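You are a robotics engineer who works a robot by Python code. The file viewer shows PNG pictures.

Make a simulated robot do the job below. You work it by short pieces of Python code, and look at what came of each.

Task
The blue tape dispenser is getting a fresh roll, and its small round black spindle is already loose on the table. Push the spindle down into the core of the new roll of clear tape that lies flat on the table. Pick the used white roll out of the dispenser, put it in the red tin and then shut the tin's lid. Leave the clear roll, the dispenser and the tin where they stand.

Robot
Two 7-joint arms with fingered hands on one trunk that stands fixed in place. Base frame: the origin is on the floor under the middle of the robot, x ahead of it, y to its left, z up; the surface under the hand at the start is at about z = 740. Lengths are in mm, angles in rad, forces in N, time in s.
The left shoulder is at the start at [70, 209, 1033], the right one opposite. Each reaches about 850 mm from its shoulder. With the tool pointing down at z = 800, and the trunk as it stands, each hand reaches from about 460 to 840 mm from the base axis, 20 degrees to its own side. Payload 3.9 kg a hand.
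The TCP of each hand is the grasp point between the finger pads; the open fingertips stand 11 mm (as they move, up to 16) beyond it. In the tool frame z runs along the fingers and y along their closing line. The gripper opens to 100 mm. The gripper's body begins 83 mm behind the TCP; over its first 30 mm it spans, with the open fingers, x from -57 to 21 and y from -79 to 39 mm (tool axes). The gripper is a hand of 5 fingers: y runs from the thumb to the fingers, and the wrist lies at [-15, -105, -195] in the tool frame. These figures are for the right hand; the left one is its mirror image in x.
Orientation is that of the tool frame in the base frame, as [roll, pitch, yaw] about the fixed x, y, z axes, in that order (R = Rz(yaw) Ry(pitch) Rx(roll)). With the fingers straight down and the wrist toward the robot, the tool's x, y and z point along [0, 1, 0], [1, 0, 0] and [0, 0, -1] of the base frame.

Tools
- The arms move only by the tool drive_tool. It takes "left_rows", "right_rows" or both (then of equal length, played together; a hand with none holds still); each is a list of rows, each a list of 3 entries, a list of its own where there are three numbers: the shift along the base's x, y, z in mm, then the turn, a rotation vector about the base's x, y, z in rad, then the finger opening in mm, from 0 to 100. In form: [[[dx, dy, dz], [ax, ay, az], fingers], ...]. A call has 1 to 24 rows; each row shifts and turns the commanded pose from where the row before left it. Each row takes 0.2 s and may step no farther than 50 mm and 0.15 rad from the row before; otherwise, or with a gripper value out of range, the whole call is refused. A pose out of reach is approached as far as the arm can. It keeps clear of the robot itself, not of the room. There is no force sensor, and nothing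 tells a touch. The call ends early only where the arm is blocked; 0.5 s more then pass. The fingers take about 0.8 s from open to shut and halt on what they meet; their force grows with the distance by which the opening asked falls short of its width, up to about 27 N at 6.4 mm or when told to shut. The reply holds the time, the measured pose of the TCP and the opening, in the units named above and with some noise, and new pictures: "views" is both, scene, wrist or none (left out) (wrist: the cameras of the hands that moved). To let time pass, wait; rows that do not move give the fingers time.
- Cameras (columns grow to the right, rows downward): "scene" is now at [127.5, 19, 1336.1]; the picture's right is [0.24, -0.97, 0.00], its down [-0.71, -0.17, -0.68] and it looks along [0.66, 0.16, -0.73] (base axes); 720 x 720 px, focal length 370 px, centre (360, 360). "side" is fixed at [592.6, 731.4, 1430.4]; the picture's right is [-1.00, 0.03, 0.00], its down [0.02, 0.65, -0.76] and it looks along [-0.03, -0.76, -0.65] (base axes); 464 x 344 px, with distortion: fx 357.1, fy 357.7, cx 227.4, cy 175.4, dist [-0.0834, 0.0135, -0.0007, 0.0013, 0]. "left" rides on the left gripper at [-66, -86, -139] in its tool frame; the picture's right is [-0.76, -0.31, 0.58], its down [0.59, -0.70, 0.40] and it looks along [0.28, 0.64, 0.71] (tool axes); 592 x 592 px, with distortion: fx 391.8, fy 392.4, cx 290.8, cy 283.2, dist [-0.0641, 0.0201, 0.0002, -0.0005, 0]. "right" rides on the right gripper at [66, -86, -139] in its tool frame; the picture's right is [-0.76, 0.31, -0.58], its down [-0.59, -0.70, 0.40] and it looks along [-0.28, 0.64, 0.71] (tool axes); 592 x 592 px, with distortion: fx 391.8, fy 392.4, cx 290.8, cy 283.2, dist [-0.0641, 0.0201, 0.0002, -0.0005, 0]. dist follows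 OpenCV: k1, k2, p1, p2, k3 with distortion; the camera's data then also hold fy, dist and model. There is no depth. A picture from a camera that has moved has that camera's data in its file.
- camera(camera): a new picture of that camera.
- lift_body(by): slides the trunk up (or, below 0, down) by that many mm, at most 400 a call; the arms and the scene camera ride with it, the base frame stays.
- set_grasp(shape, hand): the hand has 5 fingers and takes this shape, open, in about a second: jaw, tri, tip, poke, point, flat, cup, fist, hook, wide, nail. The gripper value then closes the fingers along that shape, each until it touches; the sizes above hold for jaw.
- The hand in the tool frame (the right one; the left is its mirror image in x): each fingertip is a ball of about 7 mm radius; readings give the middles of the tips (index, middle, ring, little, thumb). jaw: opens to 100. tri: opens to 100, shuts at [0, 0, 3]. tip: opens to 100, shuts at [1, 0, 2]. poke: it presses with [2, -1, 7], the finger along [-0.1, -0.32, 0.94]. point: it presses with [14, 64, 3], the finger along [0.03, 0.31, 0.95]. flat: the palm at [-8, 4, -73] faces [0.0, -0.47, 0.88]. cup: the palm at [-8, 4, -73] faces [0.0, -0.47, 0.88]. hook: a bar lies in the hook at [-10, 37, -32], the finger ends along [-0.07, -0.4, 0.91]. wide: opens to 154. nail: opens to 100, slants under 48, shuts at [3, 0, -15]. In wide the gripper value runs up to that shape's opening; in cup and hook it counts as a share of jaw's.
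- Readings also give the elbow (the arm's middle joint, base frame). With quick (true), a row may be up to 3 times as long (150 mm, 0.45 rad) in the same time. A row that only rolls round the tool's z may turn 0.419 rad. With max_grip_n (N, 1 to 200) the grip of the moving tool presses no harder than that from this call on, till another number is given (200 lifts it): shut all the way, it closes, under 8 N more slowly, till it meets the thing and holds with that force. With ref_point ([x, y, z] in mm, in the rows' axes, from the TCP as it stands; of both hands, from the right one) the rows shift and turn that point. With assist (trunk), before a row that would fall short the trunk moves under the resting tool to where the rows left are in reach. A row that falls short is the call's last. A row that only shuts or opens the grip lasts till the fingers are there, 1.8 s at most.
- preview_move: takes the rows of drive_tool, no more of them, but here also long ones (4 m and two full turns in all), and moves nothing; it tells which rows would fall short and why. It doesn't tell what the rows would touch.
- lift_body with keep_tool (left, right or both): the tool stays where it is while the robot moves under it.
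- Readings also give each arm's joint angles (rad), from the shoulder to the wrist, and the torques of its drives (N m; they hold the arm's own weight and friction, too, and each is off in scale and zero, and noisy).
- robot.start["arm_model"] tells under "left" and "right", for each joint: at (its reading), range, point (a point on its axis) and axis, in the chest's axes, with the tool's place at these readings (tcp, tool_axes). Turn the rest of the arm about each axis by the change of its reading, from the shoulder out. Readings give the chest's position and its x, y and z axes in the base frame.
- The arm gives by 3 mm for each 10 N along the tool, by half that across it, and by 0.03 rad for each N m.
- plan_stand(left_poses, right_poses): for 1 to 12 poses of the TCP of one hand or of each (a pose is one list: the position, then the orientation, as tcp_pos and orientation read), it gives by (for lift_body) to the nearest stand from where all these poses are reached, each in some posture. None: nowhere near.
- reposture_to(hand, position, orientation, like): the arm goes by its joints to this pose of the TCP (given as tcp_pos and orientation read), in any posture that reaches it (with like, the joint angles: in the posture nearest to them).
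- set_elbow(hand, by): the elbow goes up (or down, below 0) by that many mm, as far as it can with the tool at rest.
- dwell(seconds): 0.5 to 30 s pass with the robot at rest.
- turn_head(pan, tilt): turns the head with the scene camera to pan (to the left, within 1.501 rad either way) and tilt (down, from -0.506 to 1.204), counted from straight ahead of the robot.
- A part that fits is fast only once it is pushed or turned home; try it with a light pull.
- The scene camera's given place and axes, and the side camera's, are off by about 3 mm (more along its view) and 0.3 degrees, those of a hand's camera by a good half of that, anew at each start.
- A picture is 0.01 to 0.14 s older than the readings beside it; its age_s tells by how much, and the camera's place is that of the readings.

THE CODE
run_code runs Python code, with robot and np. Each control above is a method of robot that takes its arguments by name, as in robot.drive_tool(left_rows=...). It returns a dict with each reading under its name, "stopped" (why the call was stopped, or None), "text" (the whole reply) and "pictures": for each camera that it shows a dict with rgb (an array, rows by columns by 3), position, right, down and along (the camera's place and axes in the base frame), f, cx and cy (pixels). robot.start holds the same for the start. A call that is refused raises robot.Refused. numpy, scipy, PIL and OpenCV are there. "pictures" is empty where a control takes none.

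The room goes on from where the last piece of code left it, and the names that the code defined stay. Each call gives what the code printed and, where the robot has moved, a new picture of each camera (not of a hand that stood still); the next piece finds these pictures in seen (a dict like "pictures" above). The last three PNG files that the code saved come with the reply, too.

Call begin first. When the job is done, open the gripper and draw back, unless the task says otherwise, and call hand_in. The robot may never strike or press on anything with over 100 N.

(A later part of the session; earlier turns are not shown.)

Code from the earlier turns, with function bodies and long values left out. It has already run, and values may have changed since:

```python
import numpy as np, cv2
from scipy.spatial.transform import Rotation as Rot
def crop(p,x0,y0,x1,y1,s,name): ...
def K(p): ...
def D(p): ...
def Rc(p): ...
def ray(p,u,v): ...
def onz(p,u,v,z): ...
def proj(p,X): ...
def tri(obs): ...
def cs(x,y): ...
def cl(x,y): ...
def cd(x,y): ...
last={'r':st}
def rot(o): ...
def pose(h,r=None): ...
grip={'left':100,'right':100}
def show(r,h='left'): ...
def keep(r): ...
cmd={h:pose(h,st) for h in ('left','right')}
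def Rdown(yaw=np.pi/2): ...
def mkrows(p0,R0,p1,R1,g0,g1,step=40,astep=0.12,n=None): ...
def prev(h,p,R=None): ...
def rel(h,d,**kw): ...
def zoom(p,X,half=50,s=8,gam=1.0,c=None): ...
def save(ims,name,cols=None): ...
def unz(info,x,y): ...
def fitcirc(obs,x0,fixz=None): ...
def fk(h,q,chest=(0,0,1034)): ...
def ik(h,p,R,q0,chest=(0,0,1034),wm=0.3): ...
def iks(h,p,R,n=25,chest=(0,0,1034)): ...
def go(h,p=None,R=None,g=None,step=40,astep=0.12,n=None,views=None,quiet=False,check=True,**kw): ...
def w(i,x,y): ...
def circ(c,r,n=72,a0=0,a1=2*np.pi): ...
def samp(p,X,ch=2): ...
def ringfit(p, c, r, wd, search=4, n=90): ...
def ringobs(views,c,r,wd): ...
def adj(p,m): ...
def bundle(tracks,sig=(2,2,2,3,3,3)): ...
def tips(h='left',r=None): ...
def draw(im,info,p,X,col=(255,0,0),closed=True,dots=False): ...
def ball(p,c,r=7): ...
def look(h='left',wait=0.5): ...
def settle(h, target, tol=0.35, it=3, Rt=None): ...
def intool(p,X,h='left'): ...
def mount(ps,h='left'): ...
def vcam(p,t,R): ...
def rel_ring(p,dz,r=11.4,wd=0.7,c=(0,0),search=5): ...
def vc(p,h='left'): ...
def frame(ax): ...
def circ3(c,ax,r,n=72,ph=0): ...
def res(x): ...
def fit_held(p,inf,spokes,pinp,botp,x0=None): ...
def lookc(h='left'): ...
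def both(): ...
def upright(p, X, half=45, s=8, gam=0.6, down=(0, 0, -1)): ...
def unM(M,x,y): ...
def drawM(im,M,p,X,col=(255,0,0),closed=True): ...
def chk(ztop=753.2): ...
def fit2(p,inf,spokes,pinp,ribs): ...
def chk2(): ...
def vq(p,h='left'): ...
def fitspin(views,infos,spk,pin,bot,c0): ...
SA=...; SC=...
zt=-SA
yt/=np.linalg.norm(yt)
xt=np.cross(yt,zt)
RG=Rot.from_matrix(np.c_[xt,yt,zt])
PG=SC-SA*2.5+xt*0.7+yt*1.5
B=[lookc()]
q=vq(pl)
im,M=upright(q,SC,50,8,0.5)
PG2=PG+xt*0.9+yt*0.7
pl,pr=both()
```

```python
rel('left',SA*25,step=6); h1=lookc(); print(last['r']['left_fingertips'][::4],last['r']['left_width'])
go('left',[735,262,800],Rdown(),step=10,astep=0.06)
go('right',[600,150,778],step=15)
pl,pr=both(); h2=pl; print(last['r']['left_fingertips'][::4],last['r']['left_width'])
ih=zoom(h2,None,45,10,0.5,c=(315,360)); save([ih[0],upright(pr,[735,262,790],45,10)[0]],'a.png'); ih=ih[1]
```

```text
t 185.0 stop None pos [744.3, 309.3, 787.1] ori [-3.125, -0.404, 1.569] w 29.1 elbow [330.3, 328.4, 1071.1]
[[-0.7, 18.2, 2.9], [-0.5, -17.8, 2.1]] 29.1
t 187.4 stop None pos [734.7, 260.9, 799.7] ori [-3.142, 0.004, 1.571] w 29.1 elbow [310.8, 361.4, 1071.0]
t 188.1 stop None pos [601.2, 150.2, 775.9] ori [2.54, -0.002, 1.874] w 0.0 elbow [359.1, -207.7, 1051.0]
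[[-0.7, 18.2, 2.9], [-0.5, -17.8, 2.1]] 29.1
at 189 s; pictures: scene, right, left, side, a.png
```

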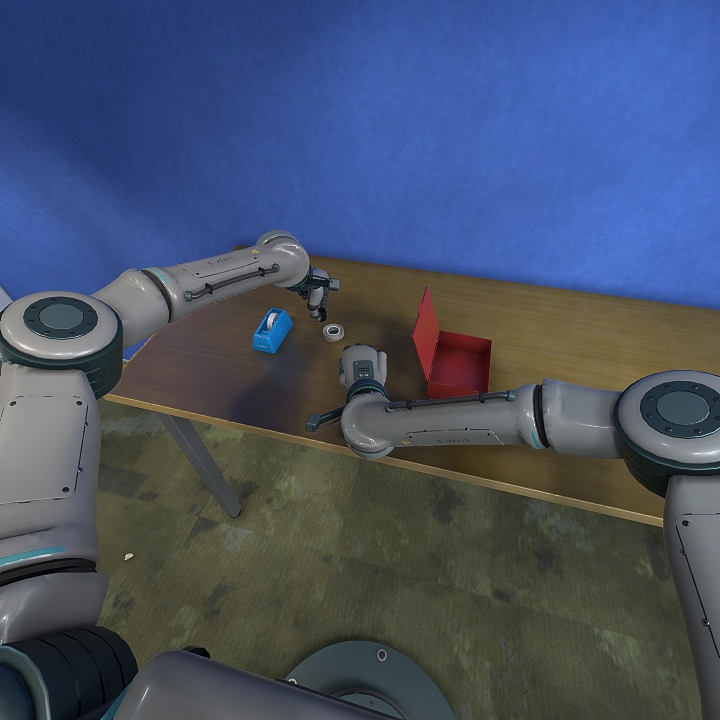

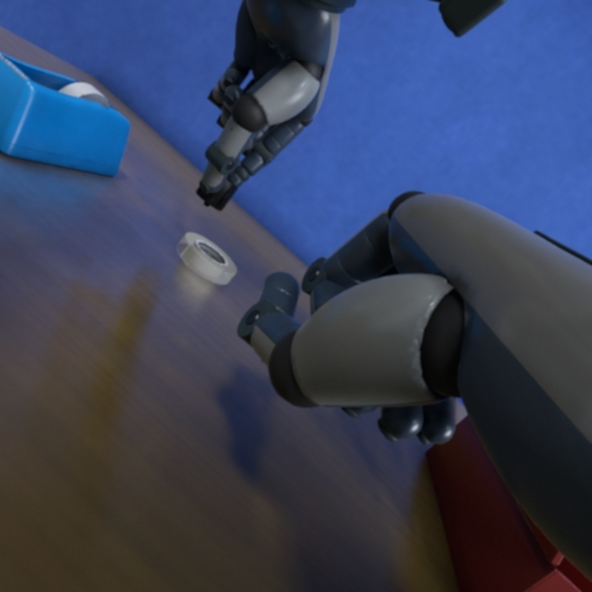

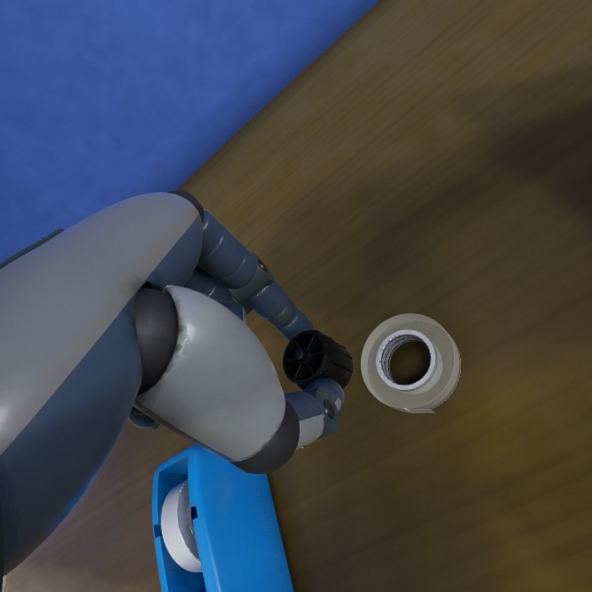

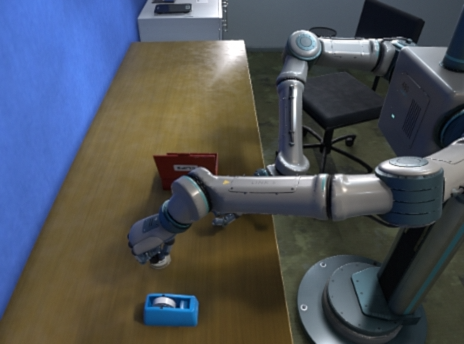

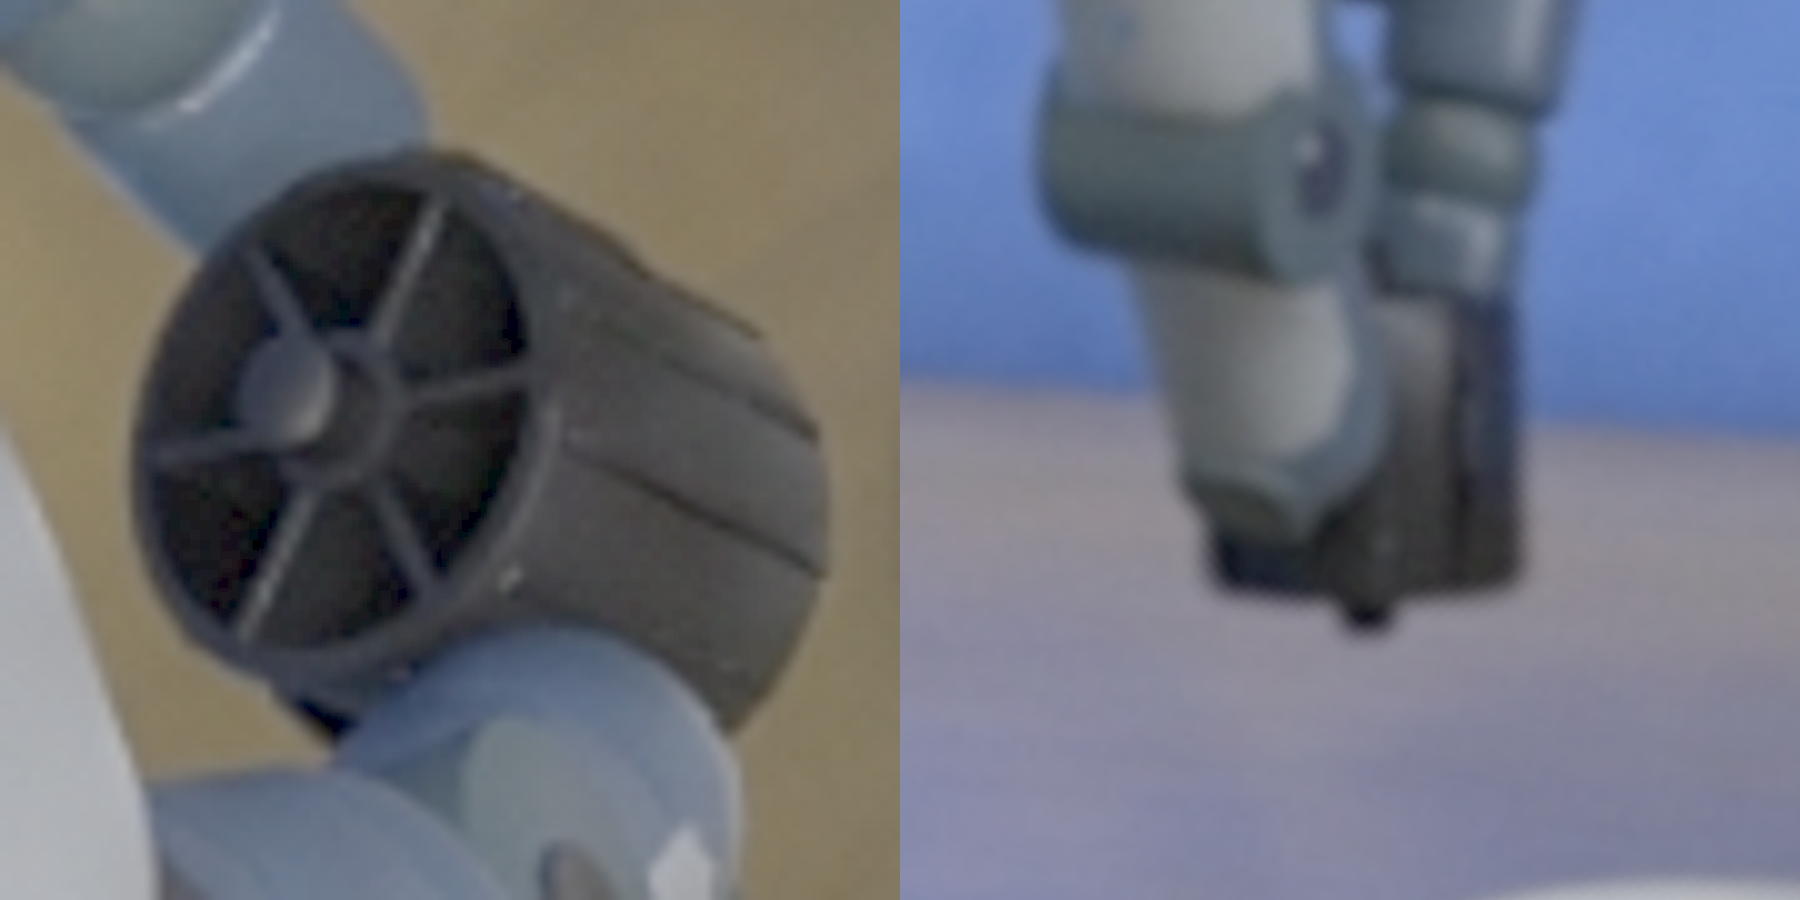

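```python
sp_=[(250,243),(441,195),(530,377),(433,591),(240,640),(153,457)]
a=fit_held(h2,ih,sp_,(287,390),[(790,380),(828,500),(805,620)]); print(a,np.degrees(a[0][3:5]))
b=fit2(h2,ih,sp_,(287,390),[[(600,468),(820,572)],[(640,352),(812,435)]]); print(b,np.degrees(b[0][3:5]))
print(ringfit(vq(h2),[732,231.6,752.6],14.2,1.2))
```

```text
(array([ 0.06, -1.8 ,  4.04,  0.05,  0.04,  1.16]), np.float64(1.2119509603390899)) [3.04 2.08]
(array([-0.38, -2.15,  4.75,  0.05,  0.06,  1.16, -2.29, -1.8 ]), np.float64(1.2704622492247863)) [2.9  3.35]
(array([732.35, 231.85, 752.6 ]), np.float64(80.0))
at 189 s; pictures: none, as the robot has not moved
```

```python
axh=np.array([0.052,0.046,1]);axh/=np.linalg.norm(axh); toph=np.array([0.4,-1.5,3.6]); both_=toph-axh*21.5
v=np.cross(axh,[0,0,1]); Q=Rot.from_rotvec(v/np.linalg.norm(v)*np.arccos(axh[2])); RI=Q*Rdown()
TOP=Q.apply(toph);BOT=Q.apply(both_); print(TOP,BOT)
go('left',np.array([731.6,231.6,752.8+12])-BOT,RI,step=8)
rel('left',[0,0,-7],n=3)
def chk(ztop=752.8):
    pl,pr=both(); t=pl['cmd'][0]
    q=vcam(pl,*pl['cmd'])
    a,M=upright(q,[731.5,231.5,757],50,8)
    drawM(a,M,q,circ(t+TOP,11.6),(0,255,0))
    drawM(a,M,q,circ(t+TOP-[0,0,20.6],12),(0,255,0))
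    c=[*(t+BOT)[:2],ztop]
    drawM(a,M,q,circ(c,12.8),(255,0,0));drawM(a,M,q,circ(c,15.45),(255,0,0))
    b,M2=upright(pr,[732,231,760],40,10)
    print(last['r']['left_fingertips'][::4],last['r']['left_joint torques'],t+BOT)
    save([a,b],'a.png'); return pl,pr
pl,pr=chk()
```

```text
[ 0.21 -1.66  3.54] [  0.21  -1.66 -17.96]
t 190.1 stop None pos [732.0, 231.9, 781.5] ori [3.089, -0.045, 1.57] w 29.1 elbow [316.1, 351.0, 1077.3]
t 191.0 stop None pos [732.4, 234.2, 775.1] ori [3.089, -0.045, 1.57] w 29.1 elbow [314.4, 352.2, 1073.1]
[[-0.7, 18.2, 2.9], [-1.6, -18.1, 3.8]] [17.92, -2.21, 6.89, -3.66, -0.31, 0.41, -0.08] [731.6 231.6 757.8]
at 192 s; pictures: scene, left, side, a.png
```

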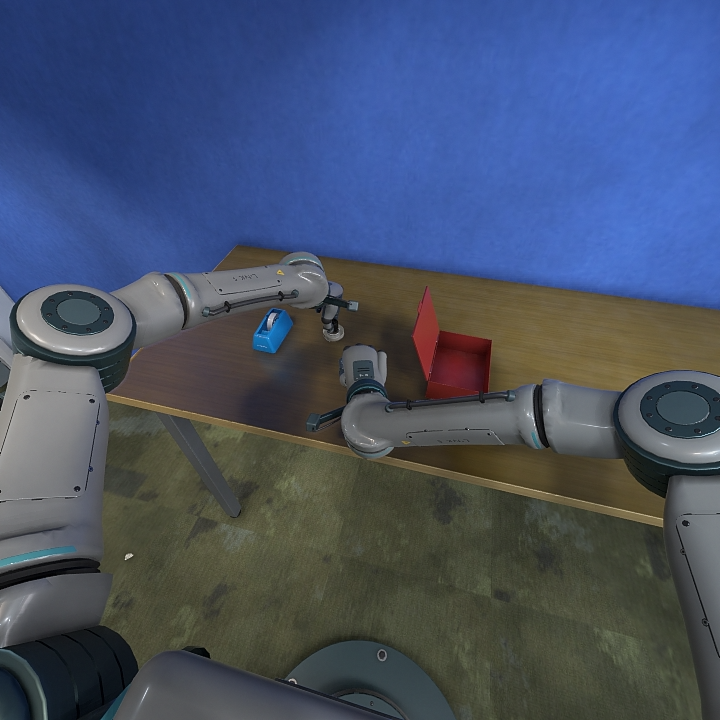

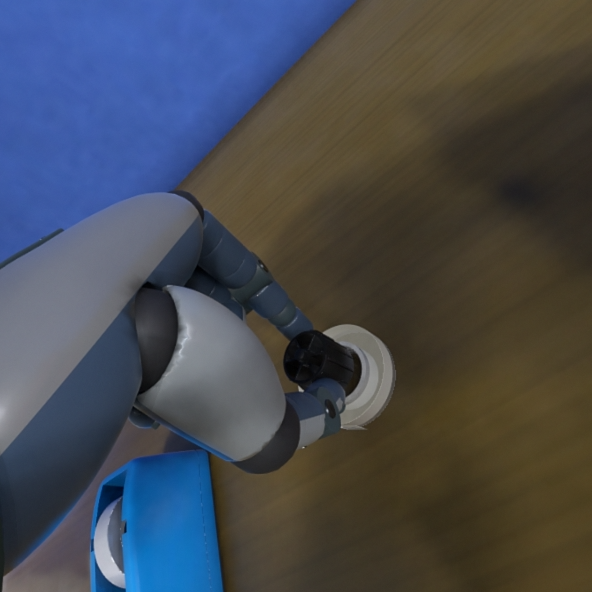

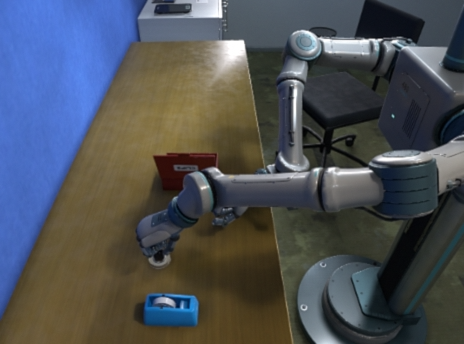

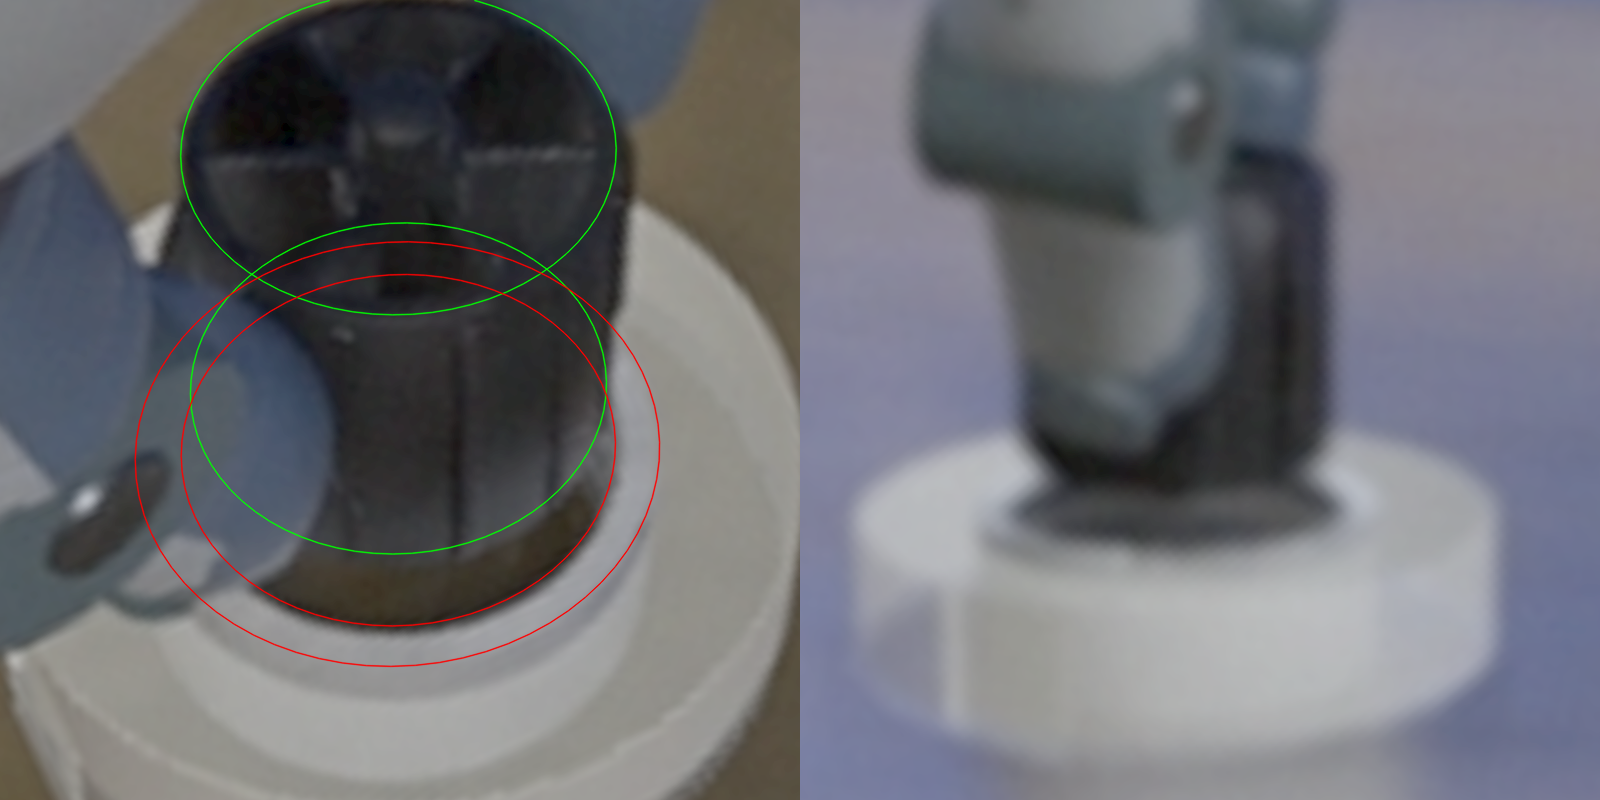

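```python
rel('left',[-0.1,0,-7],n=7)
pl,pr=chk()
```

```text
t 193.2 stop None pos [730.9, 233.2, 767.3] ori [3.089, -0.045, 1.57] w 29.0 elbow [317.6, 350.9, 1074.5]
[[-0.7, 18.2, 2.9], [-1.6, -18.1, 3.8]] [18.02, -1.99, 6.78, -3.79, -0.29, 0.38, -0.08] [731.5 231.6 750.8]
at 194 s; pictures: scene, left, side, a.png
```

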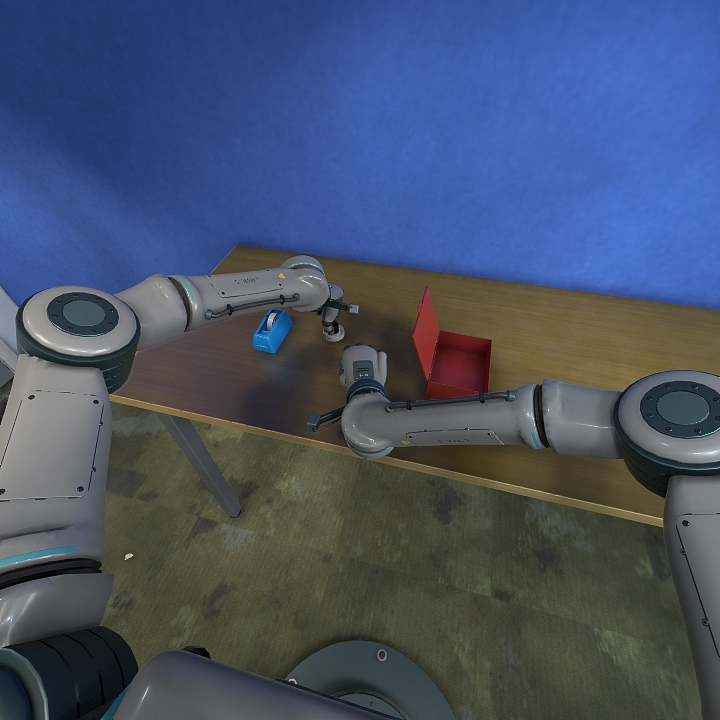

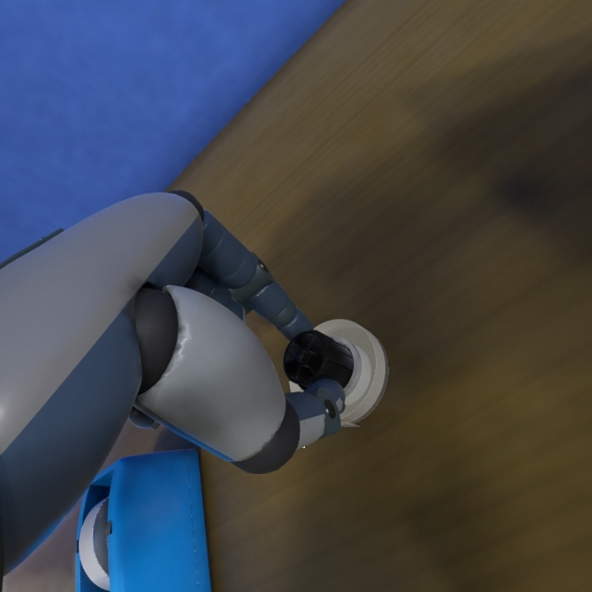

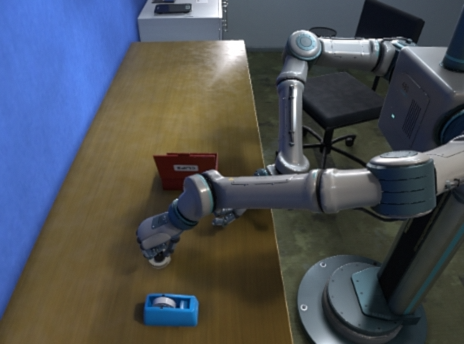

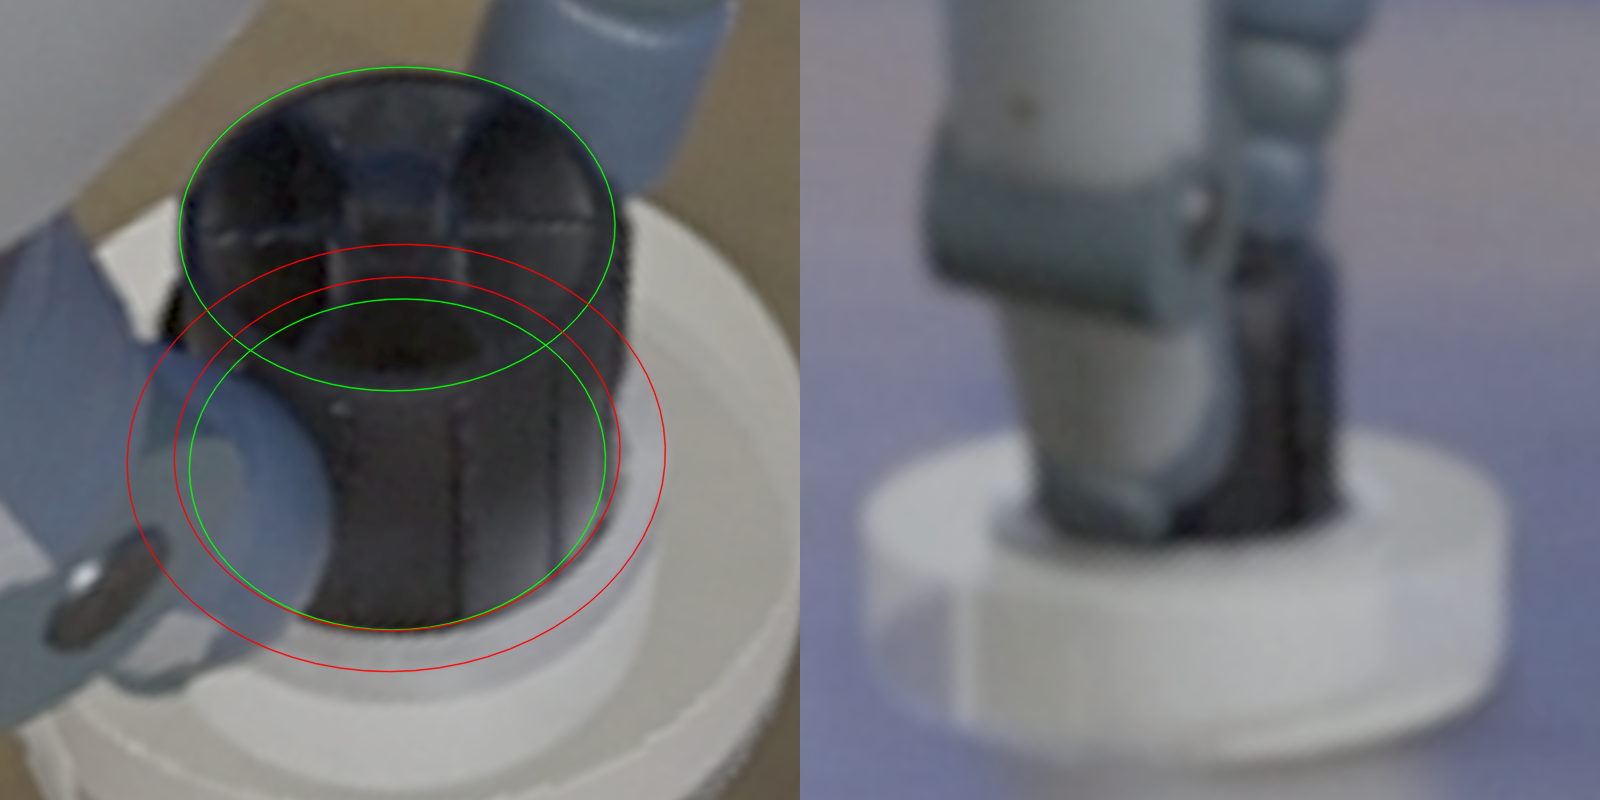

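```python
rel('left',[0,0,-2],n=3)
pl,pr=chk()
```

```text
t 194.6 stop None pos [731.7, 233.1, 767.0] ori [3.089, -0.045, 1.57] w 29.0 elbow [318.8, 345.2, 1074.0]
[[-0.7, 18.2, 2.9], [-1.6, -18.1, 3.8]] [17.21, -2.44, 6.57, -3.63, -0.28, 0.34, -0.08] [731.5 231.6 748.8]
at 195 s; pictures: scene, side, a.png
```

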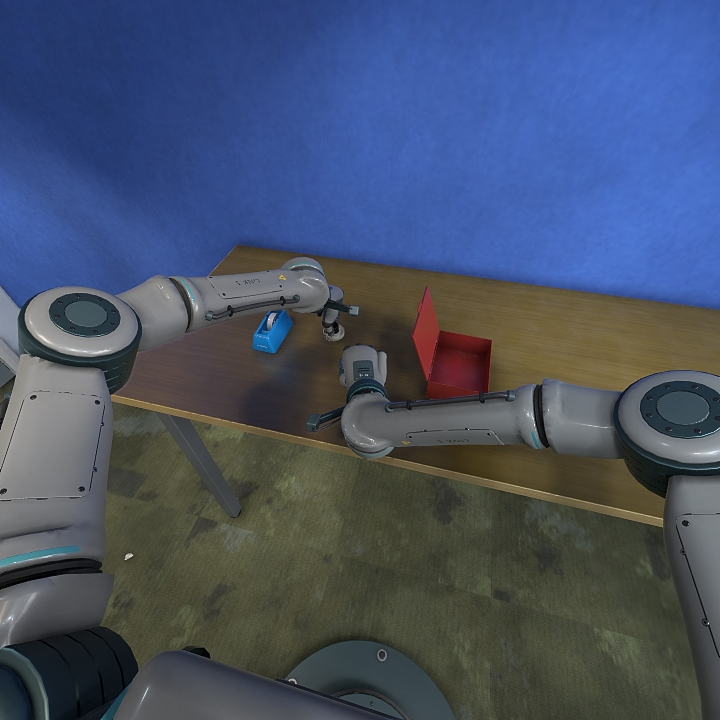

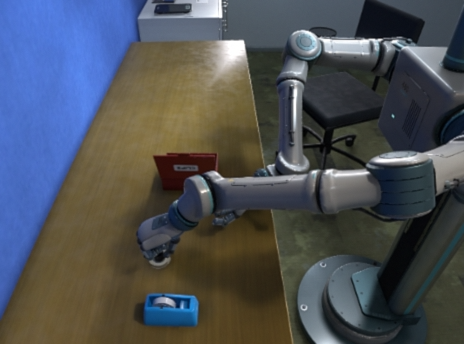

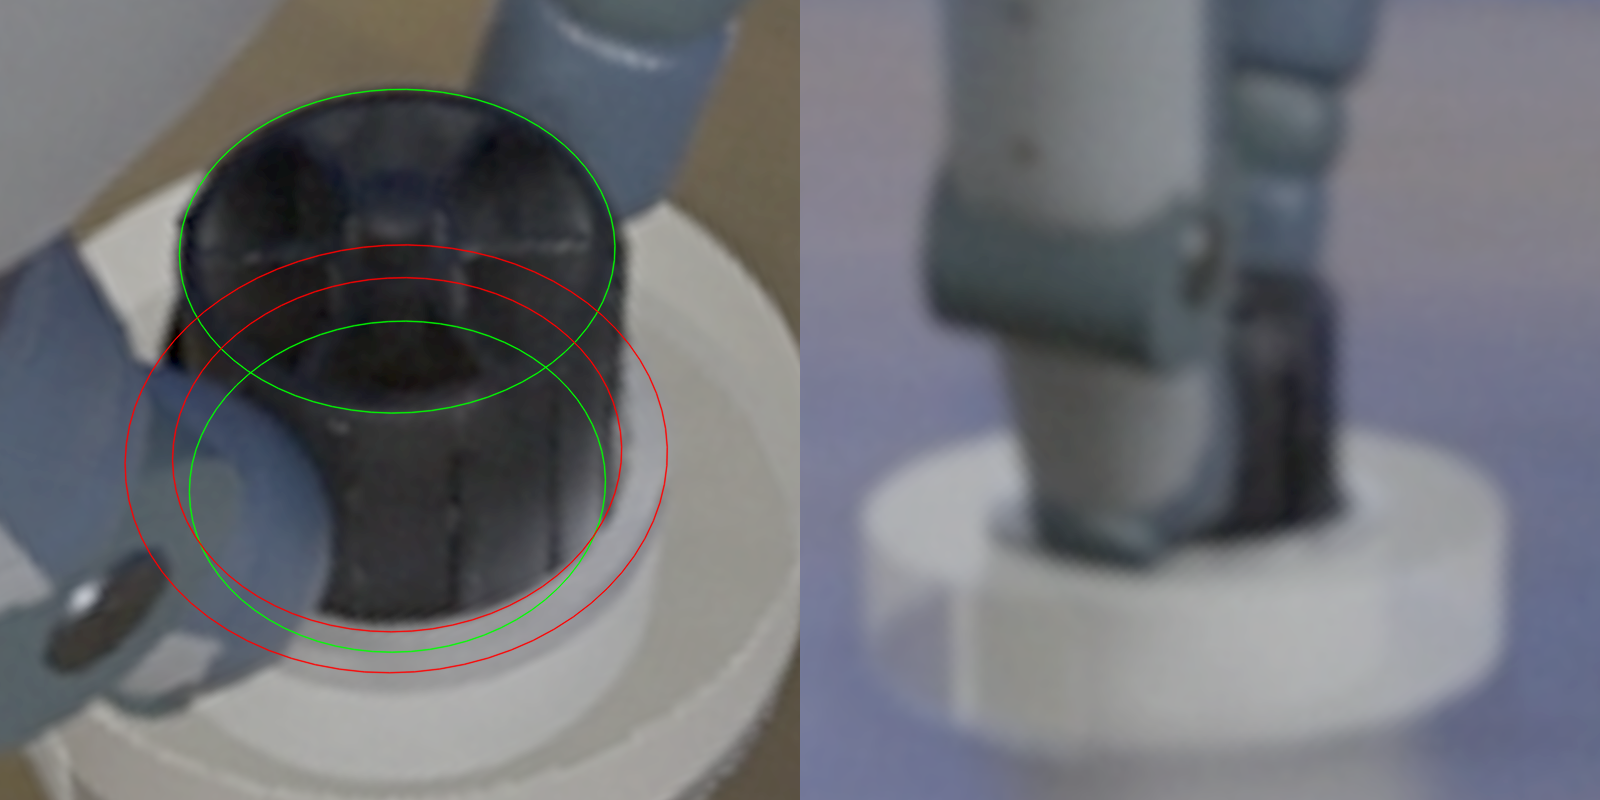

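```python
rel('left',[0,0,-2],n=3)
pl,pr=chk()
```

```text
t 195.8 stop None pos [730.7, 231.7, 765.1] ori [3.089, -0.045, 1.57] w 29.0 elbow [318.3, 348.8, 1071.5]
[[-0.7, 18.2, 2.9], [-1.6, -18.1, 3.8]] [16.61, -2.57, 6.19, -3.32, -0.18, 0.25, -0.1] [731.5 231.6 746.8]
at 196 s; pictures: scene, side, a.png
```

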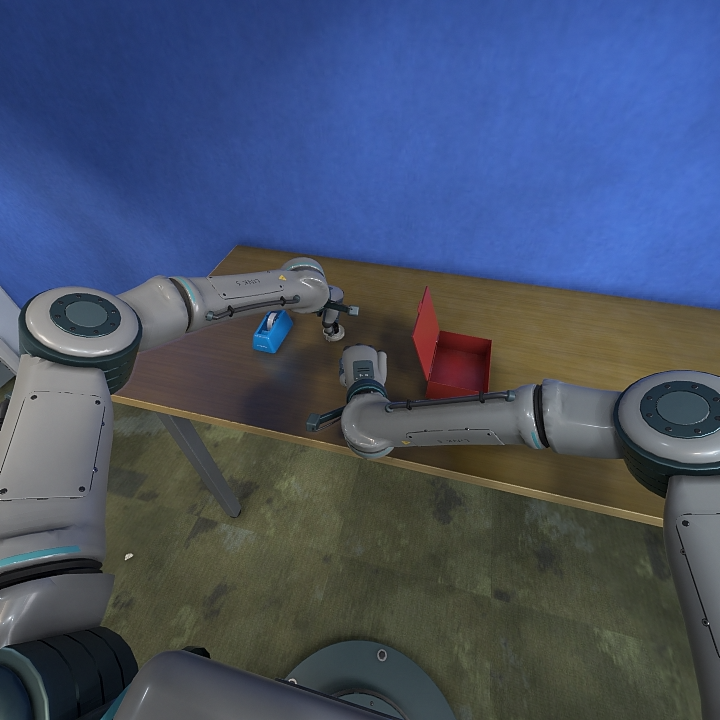

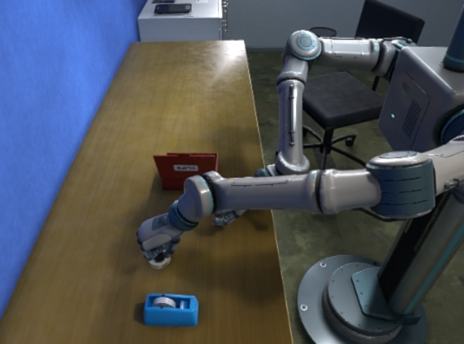

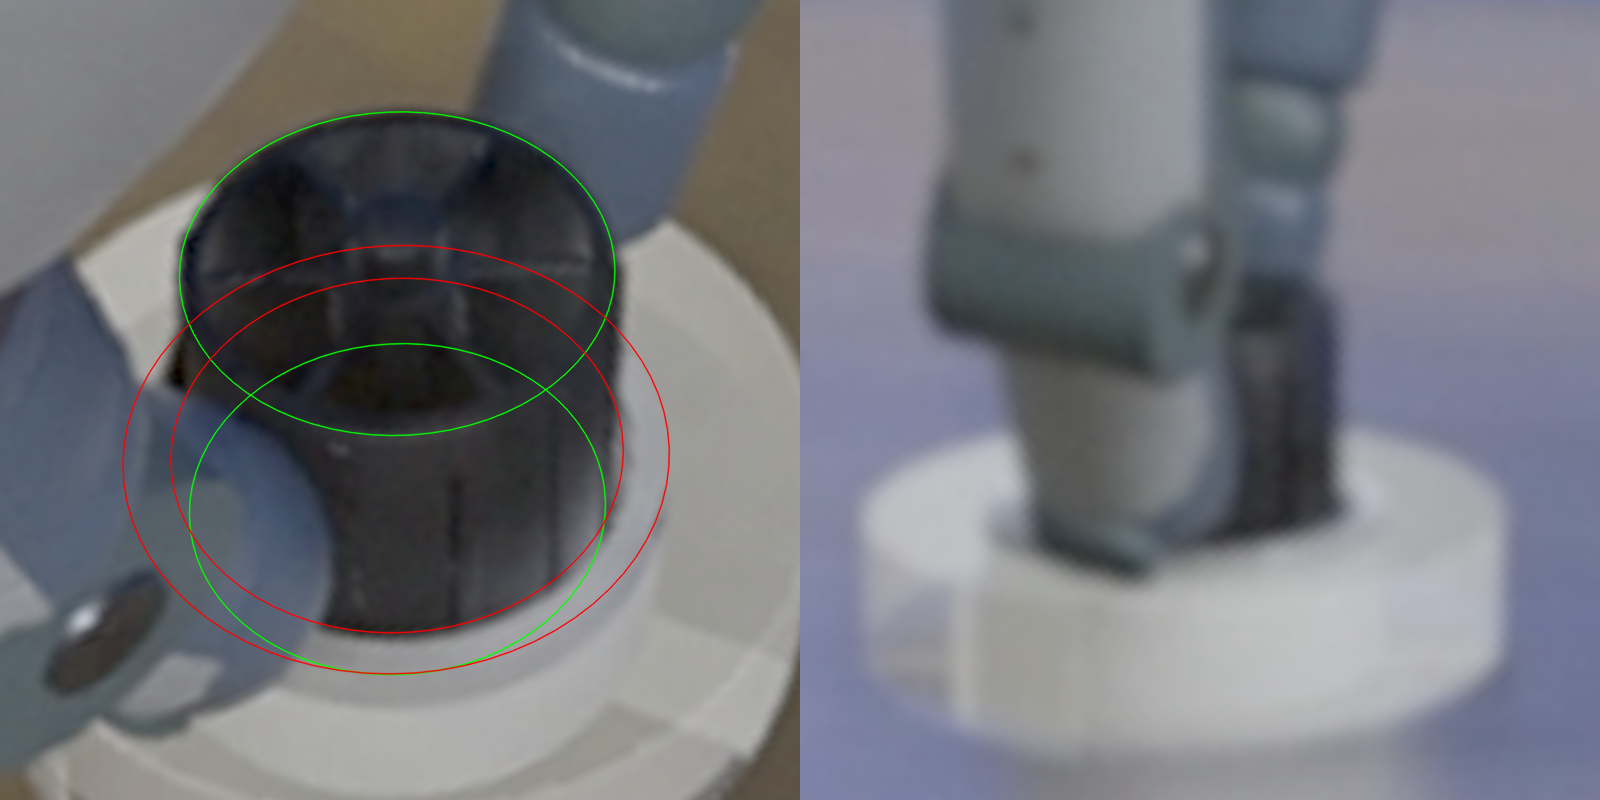

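```python
rel('left',[0,0,-1.5],n=3)
pl,pr=chk()
```

```text
t 197.2 stop None pos [732.3, 231.7, 764.6] ori [3.089, -0.045, 1.57] w 29.6 elbow [320.2, 347.8, 1071.0]
[[-0.7, 18.2, 2.9], [-1.0, -18.6, 2.0]] [15.7, -2.47, 5.68, -3.27, -0.23, 0.22, -0.11] [731.5 231.6 745.3]
at 198 s; pictures: scene, side, a.png
```

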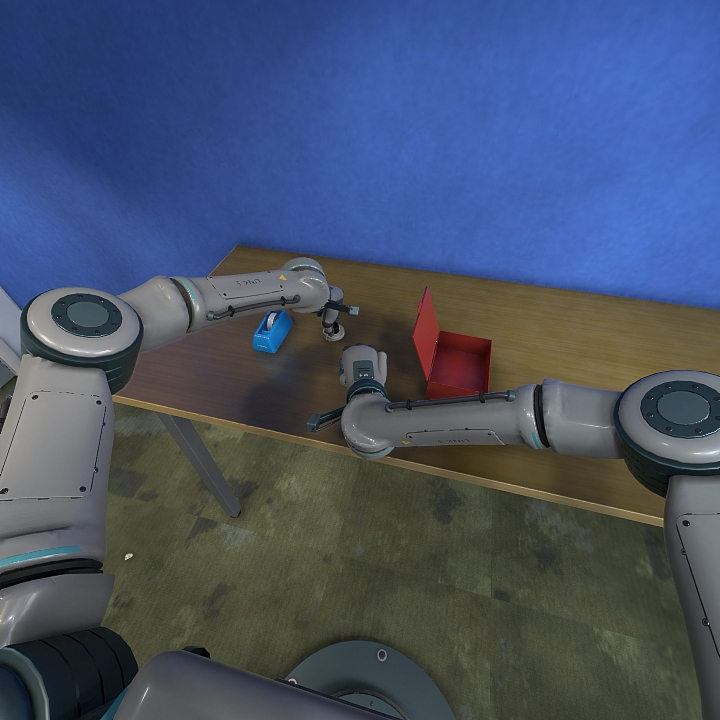

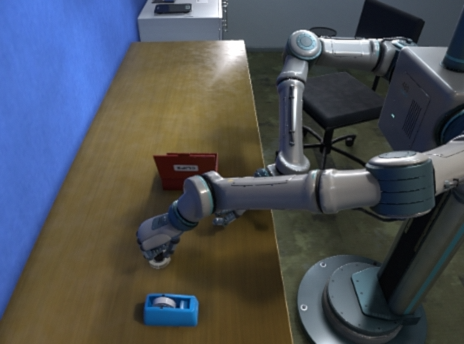

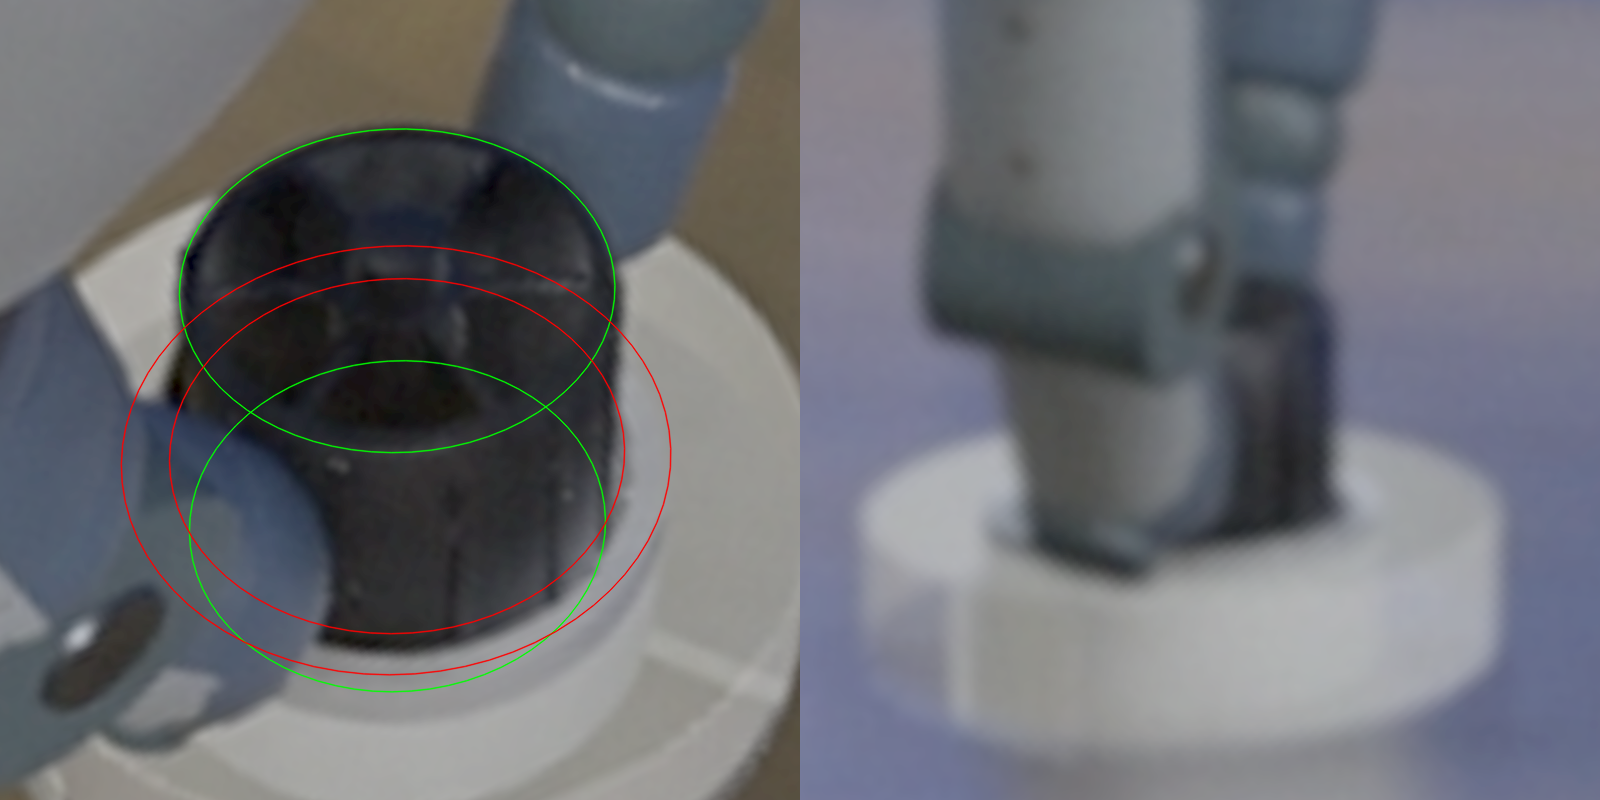

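```python
rel('left',[0,0,2.2],n=3); keep(robot.dwell(seconds=0.5)); print(last['r']['left_joint torques'])
go('left',g=50,n=1); keep(robot.dwell(seconds=0.5))
rel('left',[0,0,35],step=8)
go('left',[732,235,805],Rdown())
def chk3(name='a.png'):
    pl,pr=both()
    save([upright(vq(pl),[732,231.5,757],50,8)[0],upright(pr,[732,231,760],40,10)[0]],name)
    print(last['r']['left_fingertips'][::4],last['r']['left_joint torques'],cmd['left'][0],last['r']['left_tcp_pos']); return pl,pr
pl,pr=chk3(); pl_half,pr_half=pl,pr
```

```text
t 198.3 stop None pos [732.3, 231.4, 764.6] ori [3.091, -0.046, 1.571] w 29.1 elbow [321.3, 346.2, 1072.3]
[16.25, -2.02, 5.9, -3.21, -0.2, 0.26, -0.09]
t 200.7 stop None pos [731.8, 232.5, 765.4] ori [3.09, -0.044, 1.572] w 52.6 elbow [317.6, 346.6, 1071.5]
t 202.6 stop None pos [731.9, 233.0, 799.1] ori [3.09, -0.044, 1.572] w 52.5 elbow [315.8, 350.5, 1087.0]
t 203.2 stop None pos [733.4, 233.2, 803.8] ori [-3.141, 0.001, 1.572] w 52.5 elbow [314.5, 350.7, 1082.1]
[[-0.3, 32.1, 3.9], [-0.5, -33.2, 2.6]] [18.09, -2.18, 6.77, -3.68, -0.29, 0.49, -0.06] [732. 235. 805.] [733.4, 233.1, 803.7]
at 204 s; pictures: scene, left, side, a.png
```

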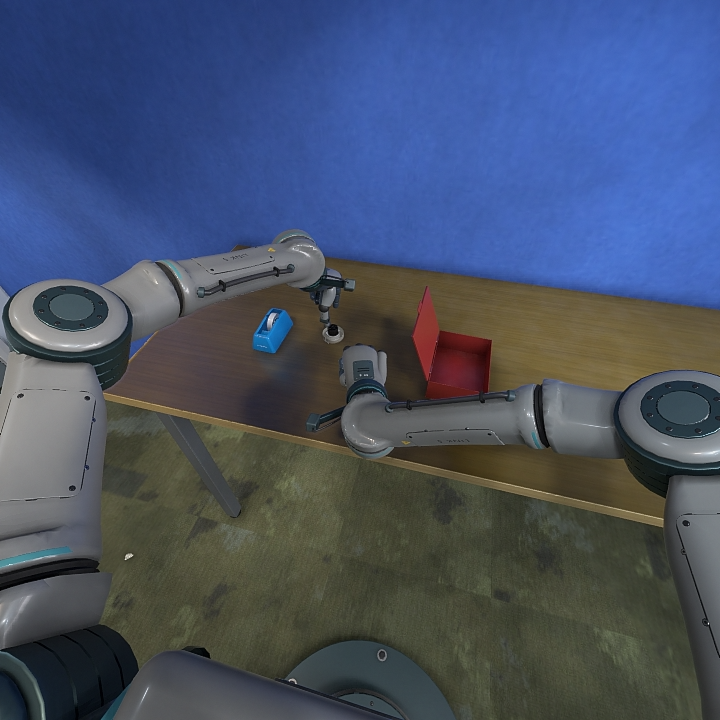

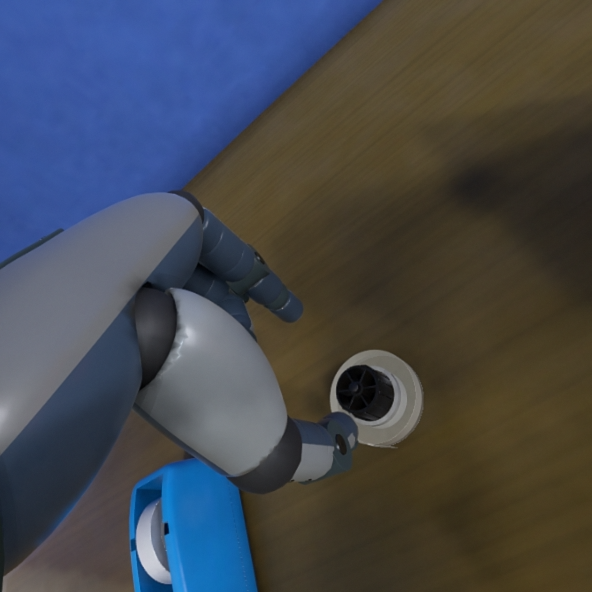

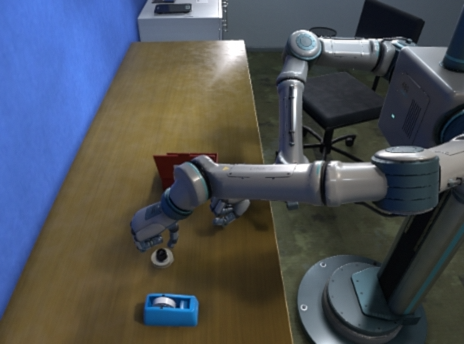

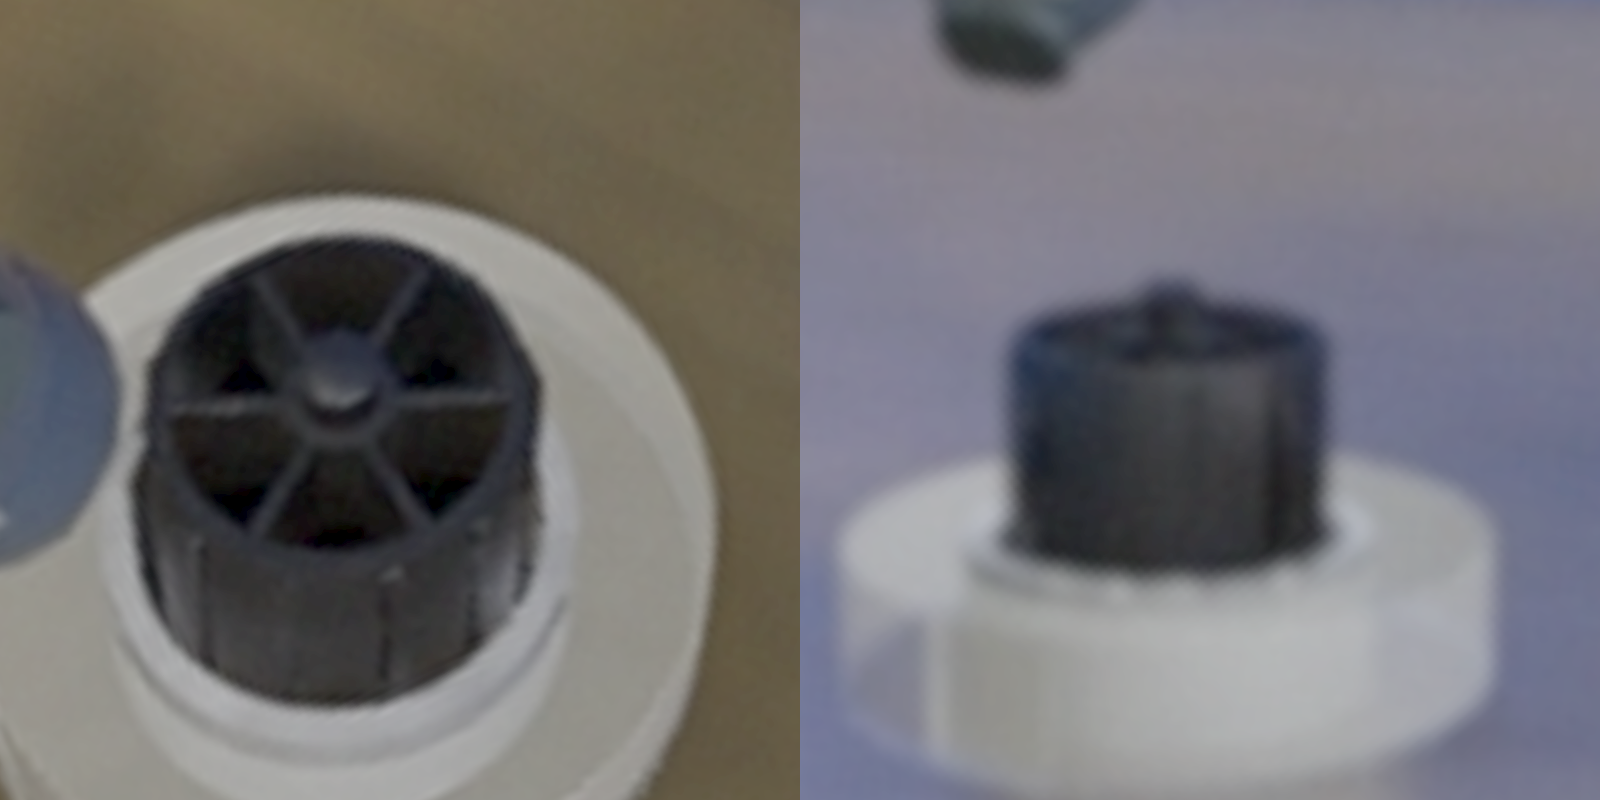

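```python
X1=ringfit(vq(pl),[727,233,769],11.0,0.7,search=6); X2=ringfit(vq(pl),[727,233,752.8],14.2,1.2,search=6); print(X1,X2)
r=keep(robot.set_grasp(shape='poke',hand='left')); keep(robot.dwell(seconds=1)); print(last['r']['left_fingertips'],last['r']['left_width'])
grip['left']=0
go('left',[X1[0][0]+1,X1[0][1]+2,790],step=8,max_grip_n=200)
pl,pr=chk3(); print(last['r']['left_fingertips'])
```

```text
(array([725.75, 233.8 , 769.  ]), np.float64(17.528858230935572)) (array([725. , 231.3, 752.8]), np.float64(40.43337515056315))
[[-3.7, 1.9, 0.2], [9.5, -10.6, -31.7], [23.2, -17.5, -41.0], [33.9, -16.1, -47.5], [-5.8, -3.1, -38.8]] 0.2
t 207.0 stop None pos [728.9, 235.7, 788.7] ori [-3.141, -0.001, 1.572] w 0.2 elbow [316.0, 351.8, 1079.5]
[[-3.7, 1.9, 0.2], [-5.8, -3.1, -38.8]] [18.18, -2.09, 6.79, -3.59, -0.3, 0.49, -0.05] [726.75 235.8  790.  ] [728.8, 235.5, 789.0]
[[-3.7, 1.9, 0.2], [9.5, -10.6, -31.7], [23.2, -17.5, -41.0], [33.9, -16.1, -47.5], [-5.8, -3.1, -38.8]]
at 208 s; pictures: scene, left, side, a.png
```

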